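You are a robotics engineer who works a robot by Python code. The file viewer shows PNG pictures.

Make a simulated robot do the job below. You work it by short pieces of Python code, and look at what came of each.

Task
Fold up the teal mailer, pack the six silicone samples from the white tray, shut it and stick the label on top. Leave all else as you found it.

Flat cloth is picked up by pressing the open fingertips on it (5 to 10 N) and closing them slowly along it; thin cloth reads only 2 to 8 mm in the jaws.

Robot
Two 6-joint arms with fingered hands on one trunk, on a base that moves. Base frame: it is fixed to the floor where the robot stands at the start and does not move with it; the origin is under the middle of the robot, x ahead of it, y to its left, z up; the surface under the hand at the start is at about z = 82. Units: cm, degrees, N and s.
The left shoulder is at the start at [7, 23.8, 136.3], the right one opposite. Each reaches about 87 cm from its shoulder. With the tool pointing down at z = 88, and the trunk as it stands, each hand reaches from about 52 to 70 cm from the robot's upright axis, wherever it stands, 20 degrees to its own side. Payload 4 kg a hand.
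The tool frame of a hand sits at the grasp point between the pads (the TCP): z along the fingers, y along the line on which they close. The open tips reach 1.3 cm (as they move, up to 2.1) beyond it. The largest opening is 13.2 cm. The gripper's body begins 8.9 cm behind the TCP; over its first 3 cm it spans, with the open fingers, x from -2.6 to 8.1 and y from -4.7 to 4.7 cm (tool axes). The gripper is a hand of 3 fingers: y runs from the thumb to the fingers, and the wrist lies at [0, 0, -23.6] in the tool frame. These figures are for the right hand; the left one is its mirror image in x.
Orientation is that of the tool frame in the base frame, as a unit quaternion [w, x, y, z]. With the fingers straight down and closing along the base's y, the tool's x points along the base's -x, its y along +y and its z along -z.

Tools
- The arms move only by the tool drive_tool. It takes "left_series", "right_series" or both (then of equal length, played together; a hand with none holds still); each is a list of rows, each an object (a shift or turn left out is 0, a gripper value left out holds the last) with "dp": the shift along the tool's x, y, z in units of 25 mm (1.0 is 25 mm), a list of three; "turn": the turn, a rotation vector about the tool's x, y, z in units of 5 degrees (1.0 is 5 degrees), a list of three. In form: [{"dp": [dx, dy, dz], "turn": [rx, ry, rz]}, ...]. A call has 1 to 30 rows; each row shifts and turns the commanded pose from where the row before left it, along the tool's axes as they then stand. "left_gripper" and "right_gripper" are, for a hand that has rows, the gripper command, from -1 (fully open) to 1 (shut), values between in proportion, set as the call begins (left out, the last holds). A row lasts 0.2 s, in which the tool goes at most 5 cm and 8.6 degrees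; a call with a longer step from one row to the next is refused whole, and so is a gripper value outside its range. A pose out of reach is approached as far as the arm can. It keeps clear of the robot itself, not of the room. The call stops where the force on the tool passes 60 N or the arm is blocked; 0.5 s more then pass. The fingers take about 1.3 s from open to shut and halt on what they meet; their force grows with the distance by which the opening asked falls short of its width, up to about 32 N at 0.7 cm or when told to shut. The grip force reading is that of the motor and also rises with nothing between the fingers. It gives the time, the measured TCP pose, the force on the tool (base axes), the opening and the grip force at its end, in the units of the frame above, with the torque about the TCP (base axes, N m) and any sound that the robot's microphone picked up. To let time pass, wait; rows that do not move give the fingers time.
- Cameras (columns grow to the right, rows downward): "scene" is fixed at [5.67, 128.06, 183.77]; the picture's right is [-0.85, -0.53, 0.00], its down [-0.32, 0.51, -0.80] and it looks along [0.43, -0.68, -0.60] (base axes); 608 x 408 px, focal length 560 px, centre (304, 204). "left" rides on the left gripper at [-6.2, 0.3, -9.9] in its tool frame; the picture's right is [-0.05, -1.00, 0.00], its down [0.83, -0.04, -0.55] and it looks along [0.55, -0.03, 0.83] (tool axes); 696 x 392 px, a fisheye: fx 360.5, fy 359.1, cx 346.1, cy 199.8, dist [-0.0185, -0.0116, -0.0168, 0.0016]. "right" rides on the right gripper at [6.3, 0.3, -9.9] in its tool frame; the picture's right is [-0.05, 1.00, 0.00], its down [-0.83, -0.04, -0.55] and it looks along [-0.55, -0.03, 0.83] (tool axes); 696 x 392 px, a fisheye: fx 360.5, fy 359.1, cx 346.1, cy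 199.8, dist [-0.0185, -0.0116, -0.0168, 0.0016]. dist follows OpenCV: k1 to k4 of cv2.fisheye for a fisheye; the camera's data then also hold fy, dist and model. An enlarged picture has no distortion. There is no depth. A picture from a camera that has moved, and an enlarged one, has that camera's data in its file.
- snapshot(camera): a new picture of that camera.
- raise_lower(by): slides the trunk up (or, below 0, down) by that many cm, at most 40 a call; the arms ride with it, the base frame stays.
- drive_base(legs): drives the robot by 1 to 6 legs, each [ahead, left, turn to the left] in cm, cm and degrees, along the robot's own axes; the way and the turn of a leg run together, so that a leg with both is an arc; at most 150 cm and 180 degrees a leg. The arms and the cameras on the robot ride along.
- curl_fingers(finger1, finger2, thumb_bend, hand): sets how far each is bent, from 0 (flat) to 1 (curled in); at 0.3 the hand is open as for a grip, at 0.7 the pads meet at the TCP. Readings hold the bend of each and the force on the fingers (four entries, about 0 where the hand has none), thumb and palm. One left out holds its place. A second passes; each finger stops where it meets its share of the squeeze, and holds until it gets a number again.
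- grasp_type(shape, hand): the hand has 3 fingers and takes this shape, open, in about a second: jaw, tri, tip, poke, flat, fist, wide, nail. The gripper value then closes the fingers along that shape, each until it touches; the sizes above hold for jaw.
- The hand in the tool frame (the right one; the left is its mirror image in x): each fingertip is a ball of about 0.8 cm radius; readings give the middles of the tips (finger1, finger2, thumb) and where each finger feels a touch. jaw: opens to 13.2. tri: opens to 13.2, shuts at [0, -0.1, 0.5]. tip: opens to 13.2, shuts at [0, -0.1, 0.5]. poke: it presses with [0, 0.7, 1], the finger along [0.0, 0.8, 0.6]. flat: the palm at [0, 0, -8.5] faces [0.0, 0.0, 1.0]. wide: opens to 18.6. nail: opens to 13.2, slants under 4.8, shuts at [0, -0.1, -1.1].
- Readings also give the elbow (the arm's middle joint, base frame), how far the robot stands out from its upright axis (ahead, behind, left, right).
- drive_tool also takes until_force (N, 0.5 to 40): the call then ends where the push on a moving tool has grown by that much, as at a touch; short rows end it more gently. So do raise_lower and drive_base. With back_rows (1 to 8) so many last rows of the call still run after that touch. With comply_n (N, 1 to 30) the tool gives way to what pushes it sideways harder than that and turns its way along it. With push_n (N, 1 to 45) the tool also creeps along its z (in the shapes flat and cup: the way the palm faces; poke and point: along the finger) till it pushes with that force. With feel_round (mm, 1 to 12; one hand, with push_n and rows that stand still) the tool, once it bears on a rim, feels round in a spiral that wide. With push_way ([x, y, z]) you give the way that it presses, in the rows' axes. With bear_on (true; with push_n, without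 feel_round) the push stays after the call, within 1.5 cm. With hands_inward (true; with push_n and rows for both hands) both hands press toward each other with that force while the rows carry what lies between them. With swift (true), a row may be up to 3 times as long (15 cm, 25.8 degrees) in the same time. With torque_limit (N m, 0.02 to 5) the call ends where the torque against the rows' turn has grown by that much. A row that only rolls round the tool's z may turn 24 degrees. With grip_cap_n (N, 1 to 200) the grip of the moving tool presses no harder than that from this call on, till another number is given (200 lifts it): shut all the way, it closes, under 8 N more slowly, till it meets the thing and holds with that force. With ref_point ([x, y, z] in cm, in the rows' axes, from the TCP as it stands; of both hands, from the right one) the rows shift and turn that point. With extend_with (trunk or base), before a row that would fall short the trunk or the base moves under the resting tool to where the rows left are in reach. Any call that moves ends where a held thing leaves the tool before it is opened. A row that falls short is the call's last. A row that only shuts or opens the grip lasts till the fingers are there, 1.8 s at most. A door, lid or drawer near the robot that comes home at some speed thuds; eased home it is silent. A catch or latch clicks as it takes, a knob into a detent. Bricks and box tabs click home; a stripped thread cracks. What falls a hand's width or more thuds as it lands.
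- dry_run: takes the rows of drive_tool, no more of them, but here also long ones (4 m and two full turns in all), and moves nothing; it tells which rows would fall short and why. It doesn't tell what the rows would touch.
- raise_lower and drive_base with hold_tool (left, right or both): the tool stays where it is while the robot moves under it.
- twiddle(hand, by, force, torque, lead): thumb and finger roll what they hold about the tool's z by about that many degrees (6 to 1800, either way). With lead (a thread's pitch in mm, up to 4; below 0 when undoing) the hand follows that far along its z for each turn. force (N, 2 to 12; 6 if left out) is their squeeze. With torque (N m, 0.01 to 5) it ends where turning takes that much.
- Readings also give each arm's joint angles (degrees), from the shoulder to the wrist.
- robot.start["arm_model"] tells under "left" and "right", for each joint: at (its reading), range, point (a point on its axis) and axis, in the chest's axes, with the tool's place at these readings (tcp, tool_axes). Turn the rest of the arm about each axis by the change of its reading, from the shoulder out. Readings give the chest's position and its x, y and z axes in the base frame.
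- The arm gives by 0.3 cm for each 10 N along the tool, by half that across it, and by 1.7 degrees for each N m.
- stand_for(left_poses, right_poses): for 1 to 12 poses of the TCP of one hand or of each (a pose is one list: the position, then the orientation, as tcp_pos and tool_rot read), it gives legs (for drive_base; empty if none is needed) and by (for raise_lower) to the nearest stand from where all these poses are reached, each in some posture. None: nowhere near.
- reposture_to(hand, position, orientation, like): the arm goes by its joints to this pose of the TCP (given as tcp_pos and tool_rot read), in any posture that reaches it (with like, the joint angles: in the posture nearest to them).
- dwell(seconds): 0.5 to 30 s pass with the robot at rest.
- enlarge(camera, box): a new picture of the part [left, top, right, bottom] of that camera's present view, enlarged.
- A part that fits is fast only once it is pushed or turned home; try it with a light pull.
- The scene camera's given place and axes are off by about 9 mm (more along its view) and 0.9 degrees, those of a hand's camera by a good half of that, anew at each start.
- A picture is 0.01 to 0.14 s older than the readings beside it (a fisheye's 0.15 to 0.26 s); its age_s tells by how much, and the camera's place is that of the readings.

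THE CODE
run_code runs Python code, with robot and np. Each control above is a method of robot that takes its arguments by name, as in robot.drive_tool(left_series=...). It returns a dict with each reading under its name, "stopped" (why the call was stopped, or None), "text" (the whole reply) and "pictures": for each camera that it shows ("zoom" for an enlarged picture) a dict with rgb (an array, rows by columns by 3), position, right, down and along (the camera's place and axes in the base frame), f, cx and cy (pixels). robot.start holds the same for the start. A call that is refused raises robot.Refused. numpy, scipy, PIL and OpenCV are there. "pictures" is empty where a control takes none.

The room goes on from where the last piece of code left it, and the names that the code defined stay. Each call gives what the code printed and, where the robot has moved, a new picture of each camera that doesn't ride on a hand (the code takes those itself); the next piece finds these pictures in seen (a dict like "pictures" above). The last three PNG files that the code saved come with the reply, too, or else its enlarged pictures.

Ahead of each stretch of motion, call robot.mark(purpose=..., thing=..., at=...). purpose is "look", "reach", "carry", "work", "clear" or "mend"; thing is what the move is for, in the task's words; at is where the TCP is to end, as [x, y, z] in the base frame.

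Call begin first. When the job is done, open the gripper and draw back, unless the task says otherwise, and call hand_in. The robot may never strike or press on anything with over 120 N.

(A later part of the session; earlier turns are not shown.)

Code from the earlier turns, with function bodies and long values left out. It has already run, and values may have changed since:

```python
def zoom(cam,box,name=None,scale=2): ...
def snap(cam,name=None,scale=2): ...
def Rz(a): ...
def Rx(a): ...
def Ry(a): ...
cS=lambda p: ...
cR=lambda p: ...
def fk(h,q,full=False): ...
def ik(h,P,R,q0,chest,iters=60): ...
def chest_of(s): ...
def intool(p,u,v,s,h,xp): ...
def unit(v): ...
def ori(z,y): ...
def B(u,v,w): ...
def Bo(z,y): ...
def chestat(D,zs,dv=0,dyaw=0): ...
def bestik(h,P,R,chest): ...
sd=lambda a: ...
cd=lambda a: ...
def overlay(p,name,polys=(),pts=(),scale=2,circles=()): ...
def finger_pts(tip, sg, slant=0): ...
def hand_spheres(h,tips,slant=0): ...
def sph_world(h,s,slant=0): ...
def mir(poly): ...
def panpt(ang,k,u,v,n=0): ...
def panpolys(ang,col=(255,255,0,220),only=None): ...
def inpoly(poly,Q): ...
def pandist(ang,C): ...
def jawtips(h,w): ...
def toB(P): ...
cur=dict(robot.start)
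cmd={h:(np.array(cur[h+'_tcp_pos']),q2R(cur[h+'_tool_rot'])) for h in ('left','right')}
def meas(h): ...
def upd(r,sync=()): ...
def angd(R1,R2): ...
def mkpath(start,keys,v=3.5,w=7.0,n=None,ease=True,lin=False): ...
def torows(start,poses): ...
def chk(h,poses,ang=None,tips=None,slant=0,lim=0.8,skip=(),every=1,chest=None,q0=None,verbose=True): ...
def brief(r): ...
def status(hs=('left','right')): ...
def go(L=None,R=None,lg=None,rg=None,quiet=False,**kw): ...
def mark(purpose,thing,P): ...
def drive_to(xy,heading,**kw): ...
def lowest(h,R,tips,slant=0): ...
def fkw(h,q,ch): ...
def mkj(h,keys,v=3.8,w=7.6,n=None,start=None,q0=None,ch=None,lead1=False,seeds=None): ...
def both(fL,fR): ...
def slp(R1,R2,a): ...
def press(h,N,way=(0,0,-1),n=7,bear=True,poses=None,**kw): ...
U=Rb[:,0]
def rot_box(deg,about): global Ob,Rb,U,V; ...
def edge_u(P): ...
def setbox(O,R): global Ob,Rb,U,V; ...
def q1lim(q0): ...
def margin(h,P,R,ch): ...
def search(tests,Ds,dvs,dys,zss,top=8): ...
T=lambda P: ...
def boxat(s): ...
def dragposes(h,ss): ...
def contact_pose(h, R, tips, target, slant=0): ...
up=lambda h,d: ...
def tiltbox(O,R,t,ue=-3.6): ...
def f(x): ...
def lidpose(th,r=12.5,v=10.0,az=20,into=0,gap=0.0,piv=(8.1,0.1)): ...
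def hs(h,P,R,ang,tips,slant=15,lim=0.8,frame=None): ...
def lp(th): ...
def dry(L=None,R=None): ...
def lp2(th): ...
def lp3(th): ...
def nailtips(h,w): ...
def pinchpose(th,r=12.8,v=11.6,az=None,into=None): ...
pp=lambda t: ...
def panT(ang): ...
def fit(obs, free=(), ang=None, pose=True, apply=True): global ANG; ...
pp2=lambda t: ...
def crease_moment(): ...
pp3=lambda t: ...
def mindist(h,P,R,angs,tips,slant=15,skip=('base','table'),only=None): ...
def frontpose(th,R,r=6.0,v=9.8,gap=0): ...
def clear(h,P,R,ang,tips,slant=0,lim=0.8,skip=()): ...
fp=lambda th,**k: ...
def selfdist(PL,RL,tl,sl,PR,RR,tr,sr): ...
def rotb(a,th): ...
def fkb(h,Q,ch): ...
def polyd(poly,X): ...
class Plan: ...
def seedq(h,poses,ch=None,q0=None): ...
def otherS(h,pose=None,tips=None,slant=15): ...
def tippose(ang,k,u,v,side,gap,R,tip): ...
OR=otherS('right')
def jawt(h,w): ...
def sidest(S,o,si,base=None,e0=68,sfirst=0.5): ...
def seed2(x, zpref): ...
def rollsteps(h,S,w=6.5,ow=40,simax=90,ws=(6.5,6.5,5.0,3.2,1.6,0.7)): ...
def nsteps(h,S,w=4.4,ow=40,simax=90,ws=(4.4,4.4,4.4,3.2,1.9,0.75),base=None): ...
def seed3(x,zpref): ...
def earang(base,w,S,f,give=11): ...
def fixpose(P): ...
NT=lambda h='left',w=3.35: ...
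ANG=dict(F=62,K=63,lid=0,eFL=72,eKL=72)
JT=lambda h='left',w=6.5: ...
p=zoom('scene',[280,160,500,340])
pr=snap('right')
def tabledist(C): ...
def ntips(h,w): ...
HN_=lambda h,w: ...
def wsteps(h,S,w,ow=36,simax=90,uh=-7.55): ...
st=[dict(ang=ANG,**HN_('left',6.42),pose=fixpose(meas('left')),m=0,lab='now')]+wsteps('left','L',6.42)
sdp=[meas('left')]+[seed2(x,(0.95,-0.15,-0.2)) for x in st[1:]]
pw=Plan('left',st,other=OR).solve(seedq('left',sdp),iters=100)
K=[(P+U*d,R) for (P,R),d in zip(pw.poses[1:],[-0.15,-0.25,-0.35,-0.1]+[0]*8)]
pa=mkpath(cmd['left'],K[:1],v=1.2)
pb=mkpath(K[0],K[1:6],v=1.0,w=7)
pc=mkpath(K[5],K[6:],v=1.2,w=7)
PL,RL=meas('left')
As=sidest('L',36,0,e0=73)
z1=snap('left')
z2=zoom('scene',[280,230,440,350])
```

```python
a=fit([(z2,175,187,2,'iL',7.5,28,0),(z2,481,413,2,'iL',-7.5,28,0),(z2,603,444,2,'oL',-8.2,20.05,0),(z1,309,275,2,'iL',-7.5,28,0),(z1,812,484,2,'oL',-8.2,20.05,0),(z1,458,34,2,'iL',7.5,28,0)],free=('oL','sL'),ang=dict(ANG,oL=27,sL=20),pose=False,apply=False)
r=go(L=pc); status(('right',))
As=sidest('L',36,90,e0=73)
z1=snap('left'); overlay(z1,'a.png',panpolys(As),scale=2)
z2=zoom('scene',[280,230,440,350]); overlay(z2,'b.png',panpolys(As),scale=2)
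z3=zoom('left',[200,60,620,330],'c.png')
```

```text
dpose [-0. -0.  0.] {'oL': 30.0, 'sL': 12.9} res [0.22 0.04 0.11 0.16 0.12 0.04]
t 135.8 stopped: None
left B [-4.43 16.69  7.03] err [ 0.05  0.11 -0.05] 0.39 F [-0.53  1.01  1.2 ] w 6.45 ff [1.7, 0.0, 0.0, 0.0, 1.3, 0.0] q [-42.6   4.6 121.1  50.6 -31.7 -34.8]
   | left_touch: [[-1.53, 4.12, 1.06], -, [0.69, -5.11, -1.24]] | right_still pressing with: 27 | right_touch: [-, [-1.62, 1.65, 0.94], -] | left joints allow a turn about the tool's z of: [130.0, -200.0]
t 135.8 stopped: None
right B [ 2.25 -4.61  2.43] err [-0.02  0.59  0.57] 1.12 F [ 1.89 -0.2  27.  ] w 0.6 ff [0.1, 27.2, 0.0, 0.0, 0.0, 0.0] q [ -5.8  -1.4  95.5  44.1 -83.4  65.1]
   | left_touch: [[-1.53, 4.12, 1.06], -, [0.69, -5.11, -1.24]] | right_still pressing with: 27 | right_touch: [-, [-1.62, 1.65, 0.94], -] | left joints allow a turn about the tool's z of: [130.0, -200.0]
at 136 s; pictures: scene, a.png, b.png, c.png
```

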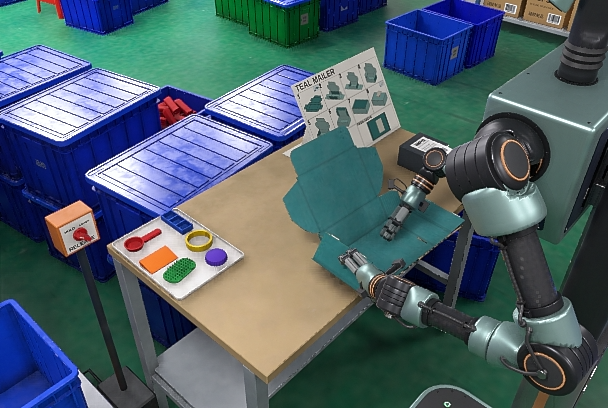

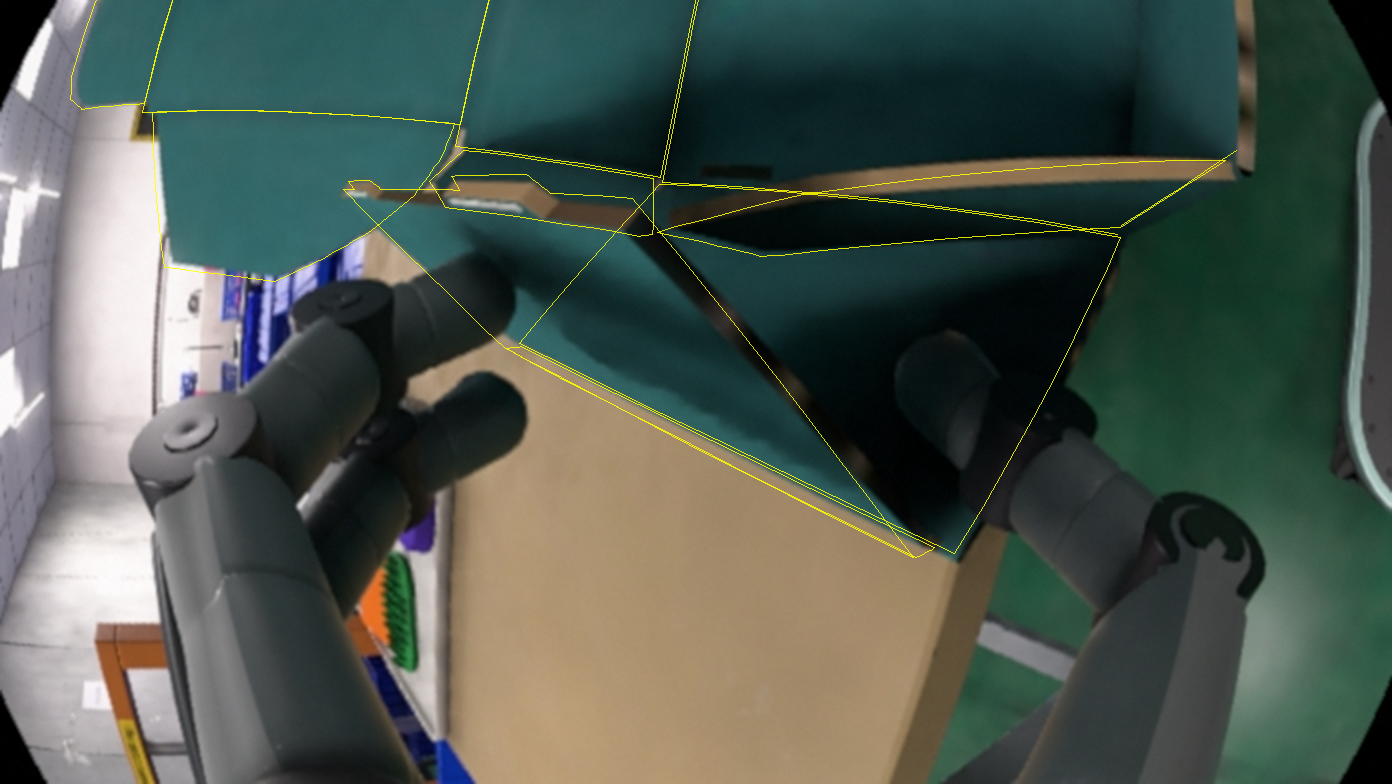

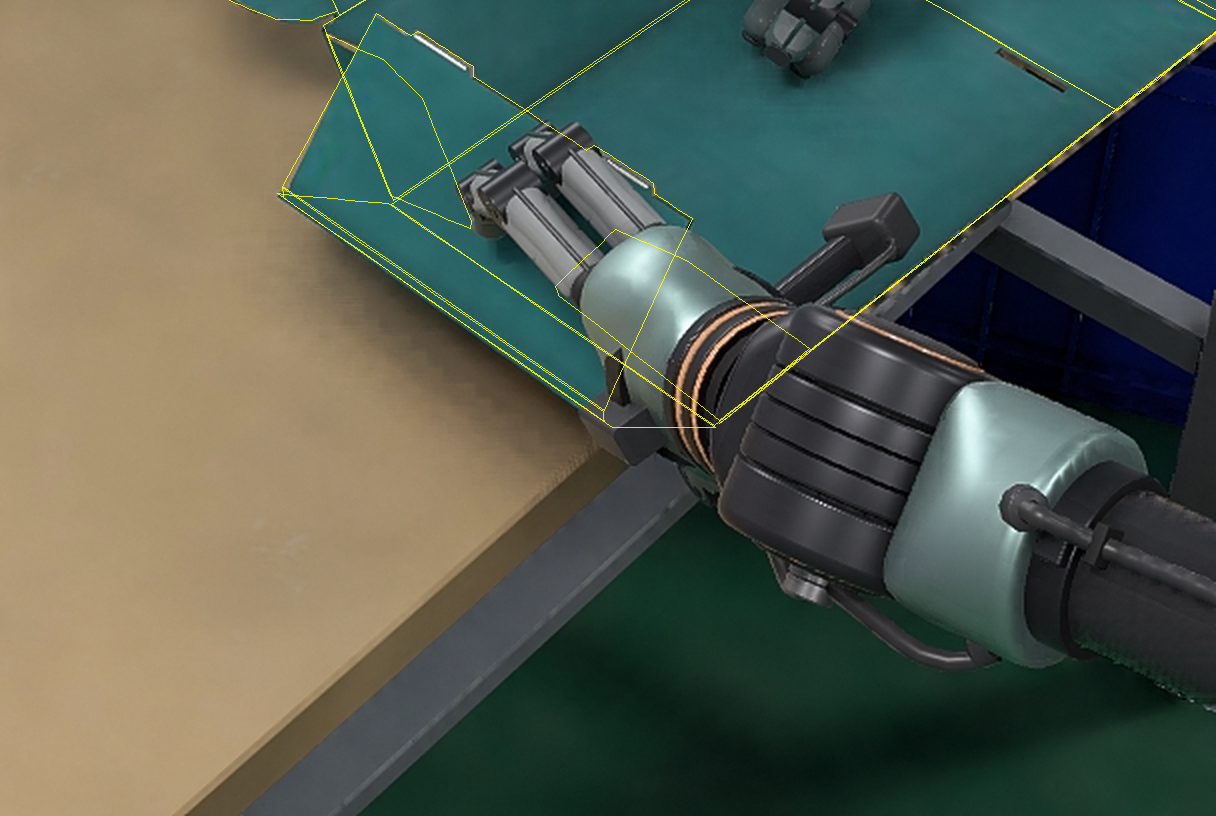

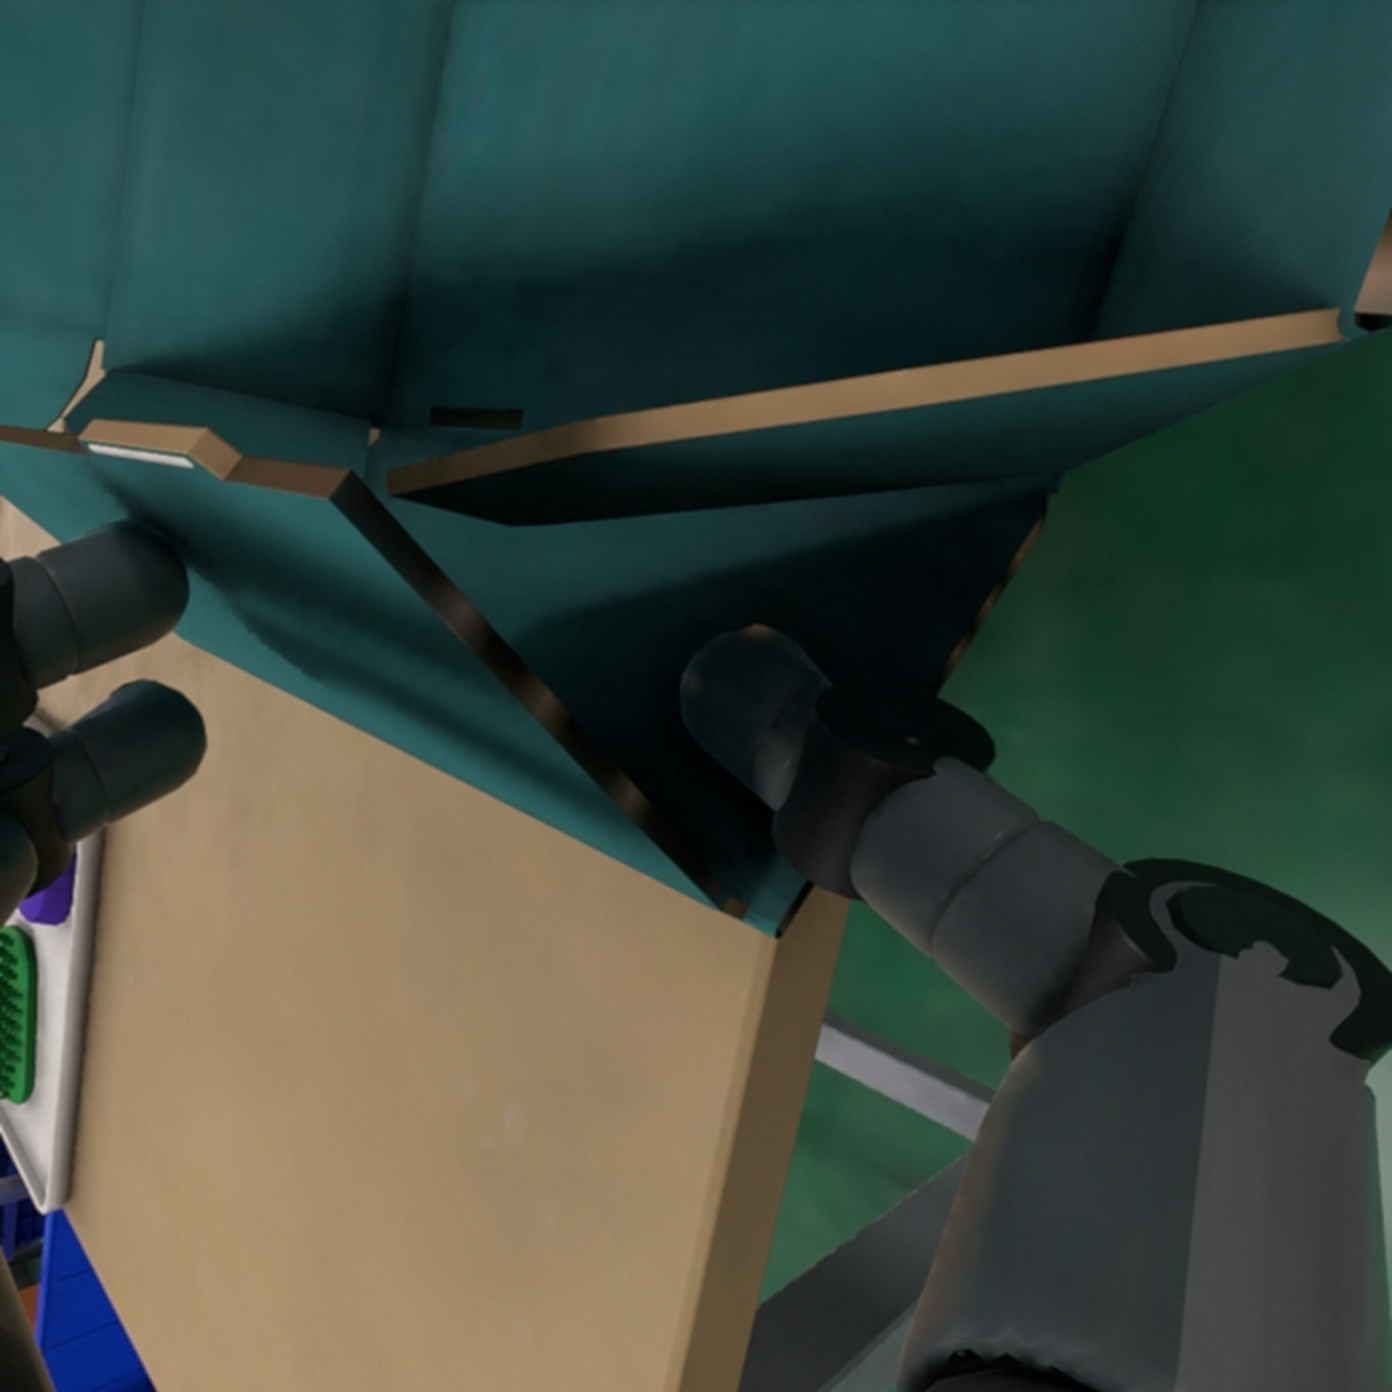

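```python
for k in (58,75,85,90): print(k,hs('right',*meas('right'),dict(ANG,K=k,F=k),cur['right_fingertips'],15,2.5))
def eargap(a,S='L'):
    sg=1 if S=='L' else -1; T=panT(a); R,t=T['i'+S]; out=[]
    for k,s in (('eF'+S,-1),('eK'+S,1)):
        L=np.array([R.T@(panpt(a,k,s*u,sg*v)-t) for u,v in ((15.2,14),(15.0,17.45),(13.8,19.95))]); out.append(round(float(L[:,2].min()-0.2),2))
    return out
def sid2(S,o,si,F=None,K=None,e=None,base=None):
    a=dict(ANG if base is None else base); a['o'+S]=o; a['s'+S]=si/2; a['i'+S]=si/2
    if F: a['F']=F
    if K: a['K']=K
    for w in 'FK': a['e'+w+S]=e or max(a.get('e'+w+S,70),min(np.degrees(np.arctan2(sd(o),cd(o)*max(cd(a[w]),0.05))),100))
    return a
for o in (36,45,55,65,75,85,90): print(o,[(si,eargap(sid2('L',o,si))) for si in (90,75,60,45,30)])
PL,RL=meas('left'); T=panT(sid2('L',35,90))
for k,t in (('iL',0),('iL',1),('oL',2)): print(k,T[k][0].T@(PL+RL@np.array(cur['left_fingertips'][t])-T[k][1]))
```

```text
58 {'base': ('f2tip', 0.03), 'oR': ('f2PIP', 2.17), 'table': ('f2tip', 0.23)}
75 {'base': ('f2tip', 0.03), 'lid': ('cam', 1.81), 'flR': ('cam', 1.81), 'oR': ('f2PIP', 2.17), 'table': ('f2tip', 0.23)}
85 {'base': ('f2tip', 0.03), 'lid': ('cam', -0.49), 'flR': ('cam', -0.49), 'oR': ('f2PIP', 2.17), 'table': ('f2tip', 0.23)}
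90 {'base': ('f2tip', 0.03), 'K': ('f1PIP', 2.25), 'lid': ('cam', -1.64), 'flR': ('cam', -1.66), 'oR': ('f2PIP', 2.17), 'table': ('f2tip', 0.23)}
36 [(90, [1.31, 0.76]), (75, [2.72, 2.12]), (60, [3.96, 3.34]), (45, [4.93, 4.35]), (30, [5.58, 5.06])]
45 [(90, [0.48, -0.01]), (75, [1.64, 1.06]), (60, [2.69, 2.08]), (45, [3.57, 2.96]), (30, [4.21, 3.64])]
55 [(90, [-0.22, -0.65]), (75, [0.61, 0.08]), (60, [1.4, 0.81]), (45, [2.11, 1.5]), (30, [2.68, 2.08])]
65 [(90, [-0.58, -0.81]), (75, [-0.03, -0.28]), (60, [0.52, 0.29]), (45, [1.05, 0.84]), (30, [1.51, 1.34])]
75 [(90, [-0.71, -0.93]), (75, [-0.37, -0.6]), (60, [0.0, -0.21]), (45, [0.39, 0.2]), (30, [0.75, 0.6])]
85 [(90, [-0.8, -1.01]), (75, [-0.67, -0.88]), (60, [-0.5, -0.69]), (45, [-0.28, -0.44]), (30, [-0.04, -0.16])]
90 [(90, [-0.81, -1.03]), (75, [-0.8, -1.01]), (60, [-0.73, -0.92]), (45, [-0.6, -0.75]), (30, [-0.42, -0.53])]
iL [-2.23 26.69 -0.89]
iL [-1.81 24.71 -2.23]
oL [-6.87 17.65  0.96]
at 136 s; pictures: none, as the robot has not moved
```

```python
def swsteps(h,S,w,a0,seq):
    sg=1 if S=='L' else -1; V2=lambda a,b:(sg*a,sg*b); st=[]
    fc=lambda ur=(-5.5,1),vr=(24.3,27.0):('f','i'+S,-1,ur,V2(*vr),0)
    add=lambda a,con,lab,**k: st.append(dict(ang=a,**HN_(h,w),con=con,lab=lab,**{'m':0.7,**k}))
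    for u,n in ((-8.4,1.3),(-9.8,0.9),(-9.9,-0.6),(-9.3,-1.8),(-7.4,-1.7)):
        add(a0,[fc(),('th','o'+S,1,(u-0.2,u+0.2),V2(17,19.2),n-0.9)],'sw',m=0.6,allow=[('th','o'+S,0.45 if n<1.2 else 0.15),('th','s'+S,0.45)])
    for a in seq:
        add(a,[fc(),('th','o'+S,-1,(-6.8,0),V2(15.5,19.2),0)],'%d/%d'%(a['o'+S],a['s'+S]+a['i'+S]),slip=0.3,allow=[('th','eF'+S,-1),('th','eK'+S,-1)])
    return st
seq=[sid2('L',o,si) for o,si in ((40,86),(47,79),(56,69),(66,60),(76,53),(85,52))]+[sid2('L',88,63,F=66,K=65),sid2('L',89,78,F=75,K=75),sid2('L',89,92,F=81,K=81),sid2('L',89,106,F=84,K=84)]
a0=sid2('L',37,88)
st=[dict(ang=sid2('L',35,90),**HN_('left',6.42),pose=fixpose(meas('left')),m=-1,lab='now',con=[('f','iL',-1,(-9,9),(20,29),0)])]+swsteps('left','L',6.42,a0,seq)
zp=[(0.7,-0.45,-0.5)]*6+[unit(np.array((0.7,-0.5,-0.45))*(1-a)+np.array((0.4,-0.55,-0.7))*a) for a in np.linspace(0,1,len(st)-6)]
sdp=[meas('left')]+[seed3(x,z) for x,z in zip(st[1:],zp[1:])]
pw=Plan('left',st,other=OR).solve(seedq('left',sdp),iters=120); pw.show(lim=0.7)
```

```text
0 now P [-4.4 16.7  7. ] z [ 0.77 -0.38 -0.52] y [0.6  0.13 0.79] q [-42.   5. 120.  51. -32. -34.] uv [-2.3 26.6] v0.0 {'oL': ('thd', -0.1), 'iL': ('f1tip', -0.0)}
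1 sw P [-6.  16.4  7.4] z [ 0.75 -0.43 -0.51] y [0.61 0.15 0.77] q [-44.   8. 121.  57. -32. -36.] uv [-3.9 26.7 -8.6 17.5] v0.0 {'oL': ('thtip', 0.5), 'iL': ('f1tip', -0.0)}
2 sw P [-7.  16.6  7.1] z [ 0.73 -0.47 -0.49] y [0.61 0.14 0.78] q [-45.  12. 120.  66. -31. -43.] uv [-4.9 26.4 -9.6 17.5] v0.0 {'iL': ('f1tip', 0.0)}
3 sw P [-7.3 17.3  6.1] z [ 0.74 -0.5  -0.46] y [0.57 0.08 0.82] q [-44.  15. 116.  79. -30. -57.] uv [-5.4 25.4 -9.7 17.7] v0.0 {'oL': ('thtip', 0.7), 'iL': ('f1tip', -0.0)}
4 sw P [-6.9 17.9  5.4] z [ 0.75 -0.53 -0.4 ] y [0.49 0.03 0.87] q [-42.  16. 111.  93. -30. -75.] uv [-5.5 24.7 -9.  17.8] v0.0 {'iL': ('f1tip', -0.0)}
5 sw P [-6.  17.7  5.7] z [ 0.77 -0.56 -0.32] y [0.39 0.01 0.92] q [-40.  16. 107. 106. -33. -92.] uv [-5.  25.2 -7.7 17.7] v0.0 {'iL': ('f1tip', 0.0)}
6 40/86 P [-5.5 16.9  6.7] z [ 0.77 -0.59 -0.24] y [ 0.29 -0.01  0.96] q [ -39.   15.  104.  113.  -36. -103.] uv [-5.  26.1 -6.8 17.6] v0.0 {'oL': ('thtip', 0.0), 'iL': ('f1tip', -0.0)}
7 47/79 P [-5.4 16.4  7.3] z [ 0.75 -0.63 -0.2 ] y [ 0.22 -0.05  0.97] q [ -38.   15.  103.  115.  -39. -109.] uv [-5.3 26.  -6.3 17.6] v0.0 {'oL': ('thtip', -0.0), 'iL': ('f1tip', 0.0)}
8 56/69 P [-5.3 15.7  8. ] z [ 0.73 -0.66 -0.19] y [ 0.16 -0.1   0.98] q [ -37.   15.  104.  114.  -41. -111.] uv [-5.4 25.9 -6.  17.7] v0.0 {'oL': ('thtip', 0.0), 'iL': ('f1tip', -0.0)}
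9 66/60 P [-5.2 14.7  8.6] z [ 0.69 -0.69 -0.21] y [ 0.13 -0.17  0.98] q [ -36.   15.  106.  108.  -42. -109.] uv [-5.5 25.8 -5.8 17.7] v0.0 {'oL': ('thtip', 0.0), 'iL': ('f1tip', -0.0)}
10 76/53 P [-5.  13.5  9. ] z [ 0.66 -0.71 -0.27] y [ 0.11 -0.26  0.96] q [ -36.   14.  109.   97.  -43. -104.] uv [-5.5 25.7 -5.5 17.7] v0.0 {'oL': ('thtip', 0.0), 'iL': ('f1tip', -0.0)}
11 85/52 P [-4.9 12.3  8.8] z [ 0.62 -0.7  -0.35] y [ 0.09 -0.38  0.92] q [-35.  12. 113.  84. -46. -98.] uv [-5.5 25.5 -5.4 17.4] v0.0 {'eFL': ('thtip', 0.4), 'oL': ('thtip', 0.0), 'iL': ('f1tip', -0.0)}
12 88/63 P [-4.8 11.5  8.2] z [ 0.59 -0.68 -0.44] y [ 0.08 -0.5   0.86] q [-35.   9. 116.  70. -49. -94.] uv [-5.5 25.3 -5.2 17. ] v0.0 {'eFL': ('thtip', 0.3), 'oL': ('thtip', -0.0), 'iL': ('f1tip', 0.0)}
13 89/78 P [-4.8 10.9  7.4] z [ 0.56 -0.64 -0.53] y [ 0.06 -0.61  0.79] q [-34.   5. 118.  57. -53. -92.] uv [-5.5 25.2 -5.1 16.5] v0.0 {'eFL': ('thtip', 0.3), 'oL': ('thtip', -0.0), 'iL': ('f1tip', 0.0)}
14 89/92 P [-4.7 10.5  6.7] z [ 0.53 -0.58 -0.61] y [ 0.04 -0.7   0.71] q [-33.   0. 120.  46. -58. -92.] uv [-5.5 25.5 -4.9 16.1] v0.0 {'eFL': ('thtip', 0.3), 'oL': ('thtip', -0.0), 'iL': ('f1tip', -0.0)}
15 89/106 P [-4.6 10.2  5.7] z [ 0.51 -0.53 -0.68] y [ 0.02 -0.79  0.62] q [-32.  -5. 121.  36. -62. -95.] uv [-5.5 25.9 -4.8 15.5] v0.0 {'eFL': ('thtip', 0.3), 'oL': ('thtip', 0.0), 'iL': ('f1tip', 0.0)}
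cost 5.00 viol 0.10 path 17 cm 90 deg
at 136 s; pictures: none, as the robot has not moved
```

```python
cmd['left']=meas('left')
pa=mkpath(cmd['left'],pw.poses[1:6],v=1.1,w=6); pb=mkpath(pa[-1],pw.poses[6:12],v=1.4,w=6); pc=mkpath(pb[-1],pw.poses[12:],v=1.0,w=6)
print(len(pa),len(pb),len(pc)); assert dry(L=pa+pb+pc)
mark('work','left side wall of the teal mailer',pb[-1][0])
r=go(L=pa)
z1=snap('left'); overlay(z1,'a.png',panpolys(a0),scale=2)
z2=zoom('scene',[280,230,440,350]); overlay(z2,'b.png',panpolys(a0),scale=2)
```

```text
8 8 7
t 137.9 stopped: None
left B [-5.98 17.68  5.85] err [-0.01 -0.05  0.13] 0.4 F [-0.5   1.32  0.3 ] w 6.48 ff [1.4, 0.1, 0.0, 0.0, 0.6, 0.0] q [-40.6  15.9 107.3 105.7 -32.5 -92.1]
   | left_touch: [[-1.6, 3.84, 1.02], -, [-0.51, -3.53, -0.02]] | right_still pressing with: 27 | right_touch: [-, [-1.62, 1.6, 1.01], -] | left joints allow a turn about the tool's z of: [80.0, -260.0]
at 138 s; pictures: scene, a.png, b.png
```

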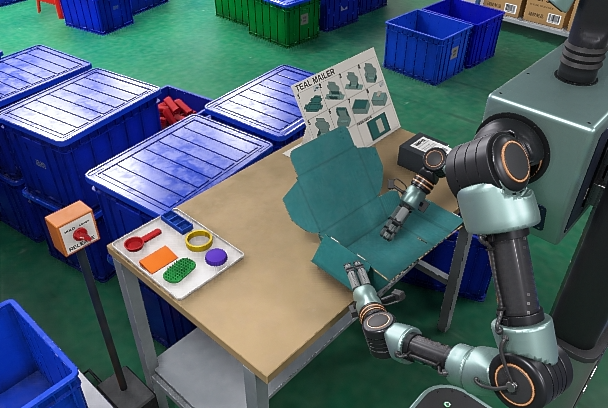

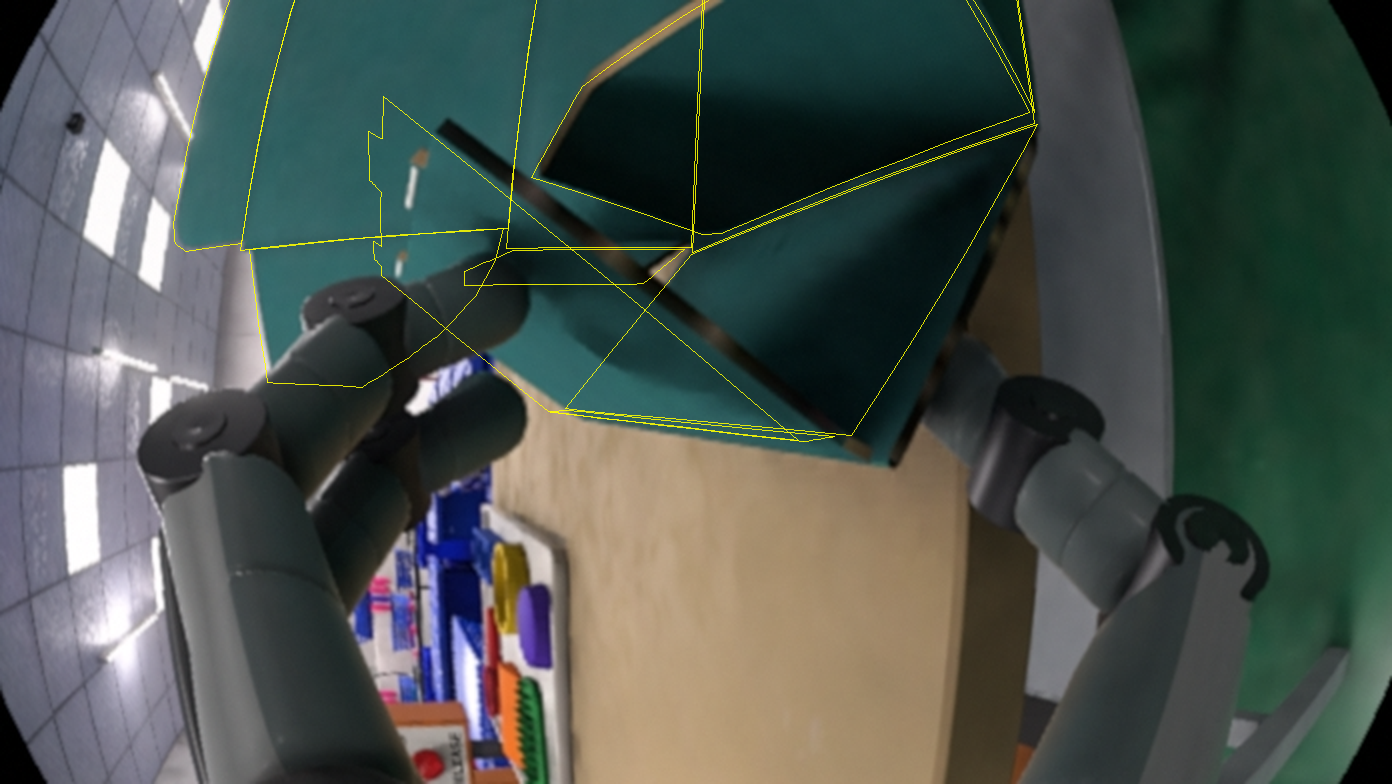

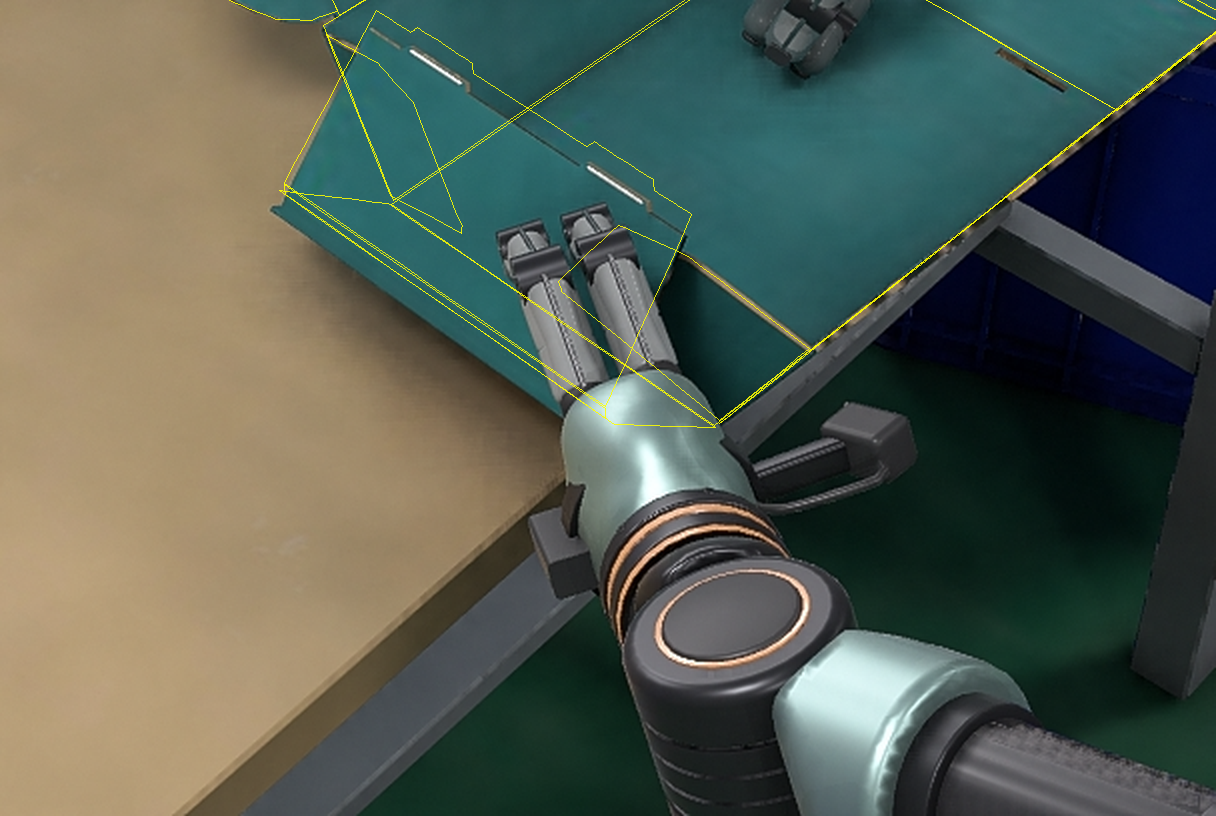

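```python
r=go(L=pb); status(('right',))
As=sid2('L',85,52)
z1=snap('left'); overlay(z1,'a.png',panpolys(As),scale=2)
z2=zoom('scene',[280,200,440,320]); overlay(z2,'b.png',panpolys(As),scale=2)
z3=zoom('right',[40,0,280,240]); overlay(z3,'c.png',panpolys(As),scale=1.4)
```

```text
t 139.9 stopped: None
left B [-4.97 12.24  8.82] err [-0.04 -0.02 -0.02] 0.64 F [-1.68  1.58  0.2 ] w 6.5 ff [0.7, 0.0, 0.1, 0.0, 2.3, 0.1] q [-35.9  12.  114.   82.4 -45.5 -97.6]
   | left_touch: [[-1.59, 4.01, 0.99], -, [-0.47, -4.32, 0.89]] | right_still pressing with: 27 | right_touch: [-, [-1.64, 1.69, 0.96], -] | left joints allow a turn about the tool's z of: [70.0, -270.0]
t 139.9 stopped: None
right B [ 2.26 -4.62  2.43] err [-0.02  0.58  0.57] 1.14 F [ 2.45  0.03 26.6 ] w 0.6 ff [0.0, 27.4, 0.0, 0.1, 0.0, 0.0] q [ -5.8  -1.4  95.6  44.1 -83.5  65.1]
   | left_touch: [[-1.59, 4.01, 0.99], -, [-0.47, -4.32, 0.89]] | right_still pressing with: 27 | right_touch: [-, [-1.64, 1.69, 0.96], -] | left joints allow a turn about the tool's z of: [70.0, -270.0]
at 140 s; pictures: scene, a.png, b.png, c.png
```

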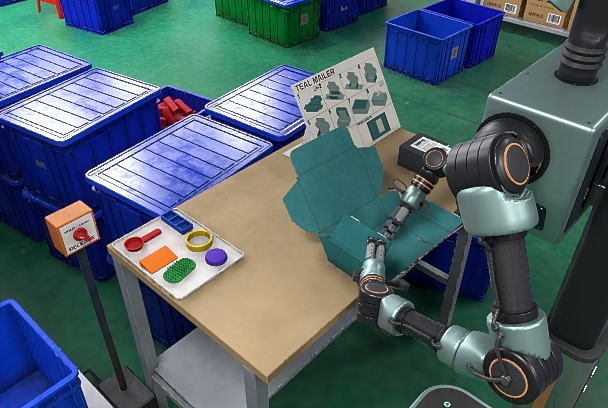

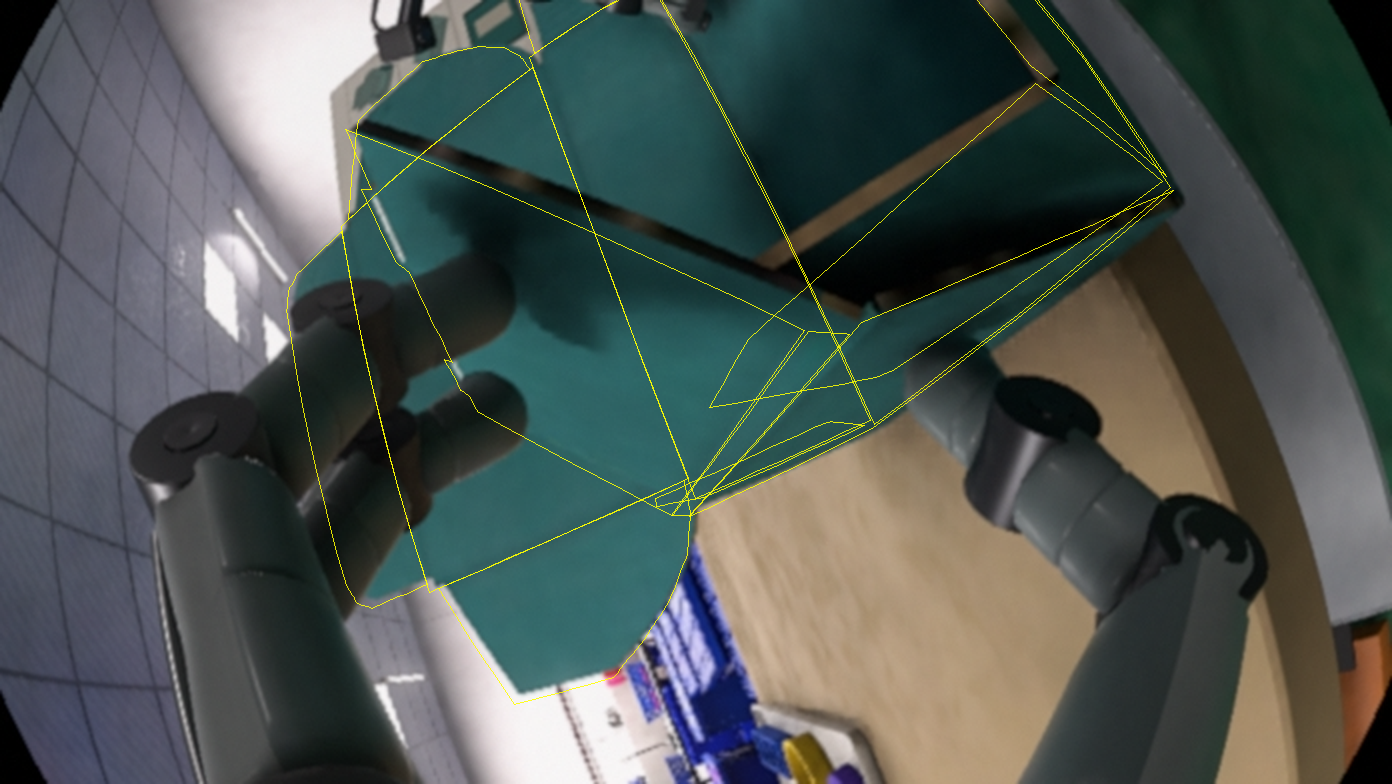

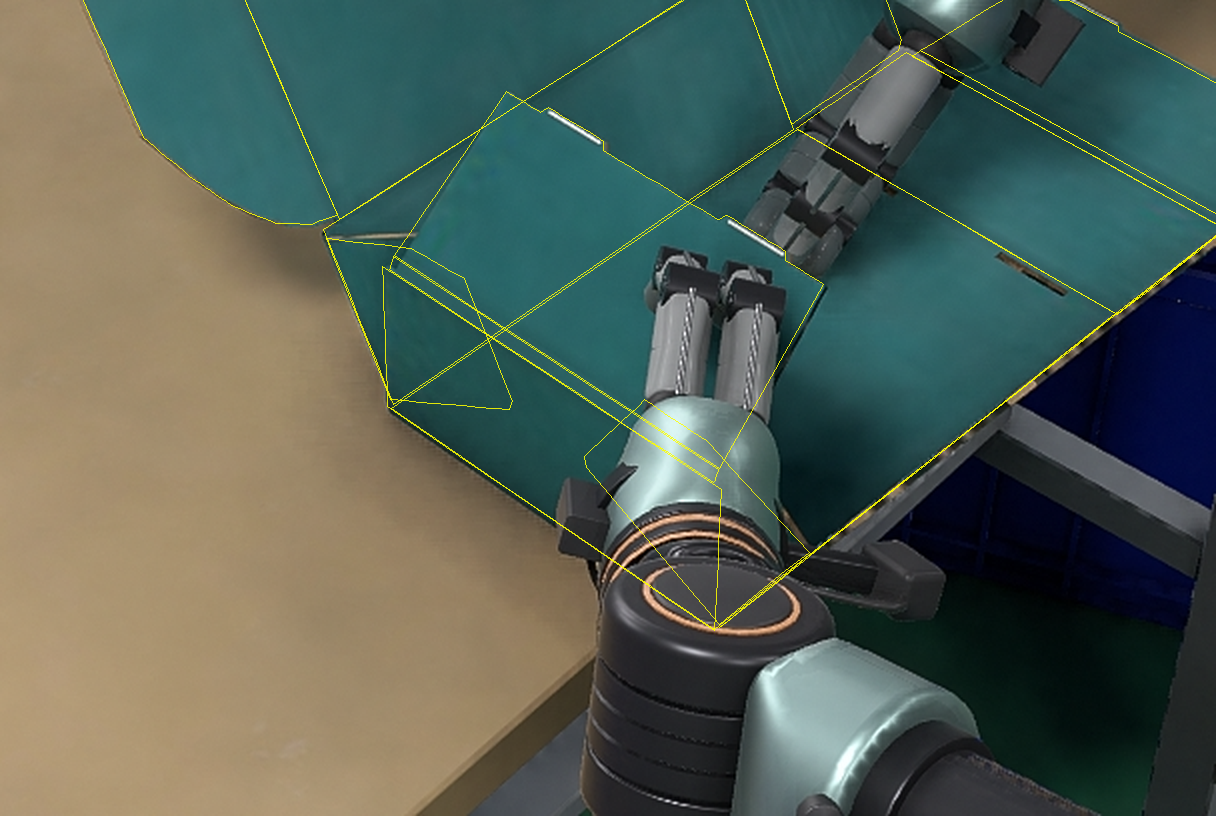

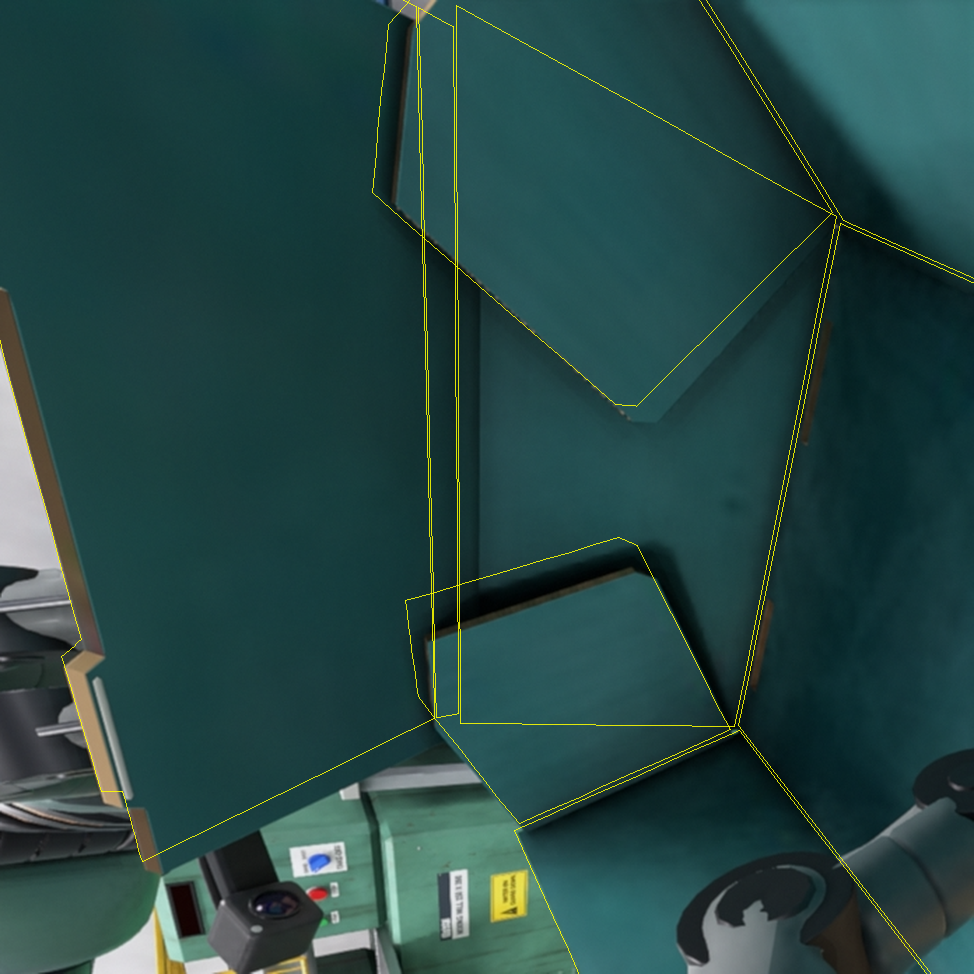

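```python
obs=[(z3,425,637,1.4,'eFL',-13.8,19.95,0),(z3,632,568,1.4,'eFL',-8.7,19.95,0),(z3,394,205,1.4,'eKL',13.8,19.95,0),(z3,627,418,1.4,'eKL',8.7,19.95,0),(z3,414,20,1.4,'eKL',15.0,17.45,0),(z3,520,832,1.4,'F',-15.5,12.25,0),
(z1,1052,75,2,'F',-15.5,12.25,0),(z1,360,126,2,'iL',-7.5,28,0),(z1,872,303,2,'oL',-8.2,20.05,0),(z2,826,288,2,'iL',-7.5,28,0),(z2,324,233,2,'K',15.65,12.25,0),(z3,155,874,1.4,'iL',-7.5,28,0),(z2,141,137,2,'flL',22.4,18.1,0)]
a=fit(obs,free=('F','K','eFL','eKL','oL','sL','iL','lid'),ang=dict(As,eFL=100,eKL=100),pose=True,apply=False)
overlay(z1,'a.png',panpolys(a),scale=2); overlay(z3,'c.png',panpolys(a),scale=1.4)
for k,s in (('eFL',-1),('eKL',1)): print(k,[toB(panpt(a,k,s*u,v)).round(1) for u,v in ((15.0,17.45),(13.8,19.95))])
print(toB(panpt(a,'iL',0,20.6)))
```

```text
dpose [-0.26  0.08 -0.54] {'F': 60.8, 'K': 56.1, 'eFL': 98.9, 'eKL': 100.7, 'oL': 87.1, 'sL': -11.6, 'iL': 63.4, 'lid': -1.5} res [0.14 0.06 0.15 0.14 0.15 0.15 0.07 0.17 0.18 0.09 0.08 0.14 0.05]
eFL [array([-7. , 11.5,  8.7]), array([-4.2, 11.2,  8.9])]
eKL [array([ 7.7, 11.4,  8.8]), array([ 5. , 10.9,  9.2])]
[-0.   13.03  8.4 ]
at 140 s; pictures: a.png, c.png
```

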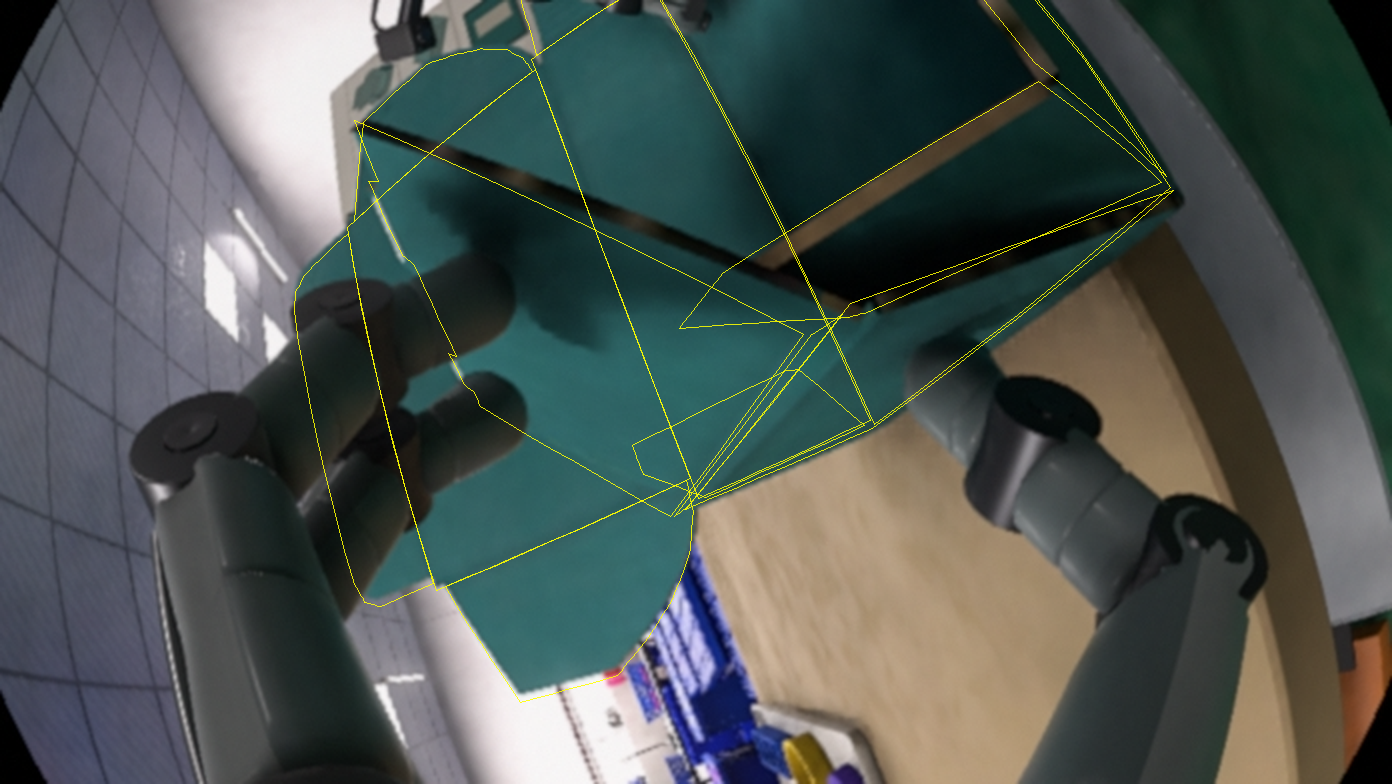

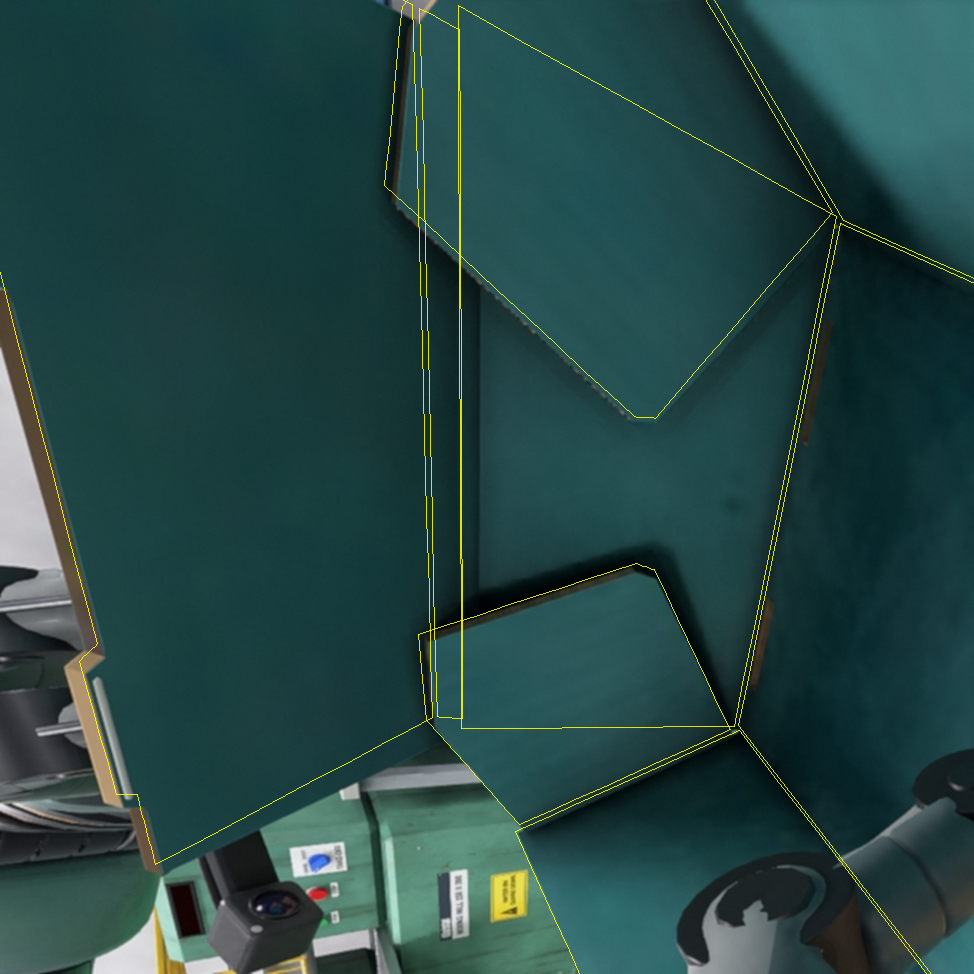

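```python
mark('work','left inner wall of the teal mailer',pc[-1][0])
r=go(L=pc); status(('right',))
As=sid2('L',89,106,F=84,K=84,e=100)
z1=snap('left'); overlay(z1,'a.png',panpolys(As),scale=2)
z2=zoom('scene',[280,160,480,320]); overlay(z2,'b.png',panpolys(As),scale=2)
z3=zoom('right',[40,0,280,240],'c.png',1.4)
```

```text
t 141.8 stopped: None
left B [-4.47 10.33  6.7 ] err [0.17 0.12 1.01] 1.43 F [ 1.26  4.99 18.4 ] w 6.48 ff [18.8, 0.1, 0.1, 0.1, 0.1, 0.0] q [-32.4  -4.3 122.1  37.9 -62.4 -94.1]
   | left_touch: [[-1.63, 4.79, 0.77], -, -] | right_still pressing with: 27 | right_touch: [-, [-1.67, 1.66, 0.95], -] | left joints allow a turn about the tool's z of: [70.0, -260.0]
t 141.8 stopped: None
right B [ 2.13 -4.52  2.5 ] err [-0.14  0.69  0.64] 1.14 F [ 2.11  0.67 27.4 ] w 0.62 ff [0.0, 27.3, 0.1, 0.0, 0.0, 0.0] q [ -5.7  -1.4  95.5  44.1 -83.4  65. ]
   | left_touch: [[-1.63, 4.79, 0.77], -, -] | right_still pressing with: 27 | right_touch: [-, [-1.67, 1.66, 0.95], -] | left joints allow a turn about the tool's z of: [70.0, -260.0]
at 142 s; pictures: scene, a.png, b.png, c.png
```

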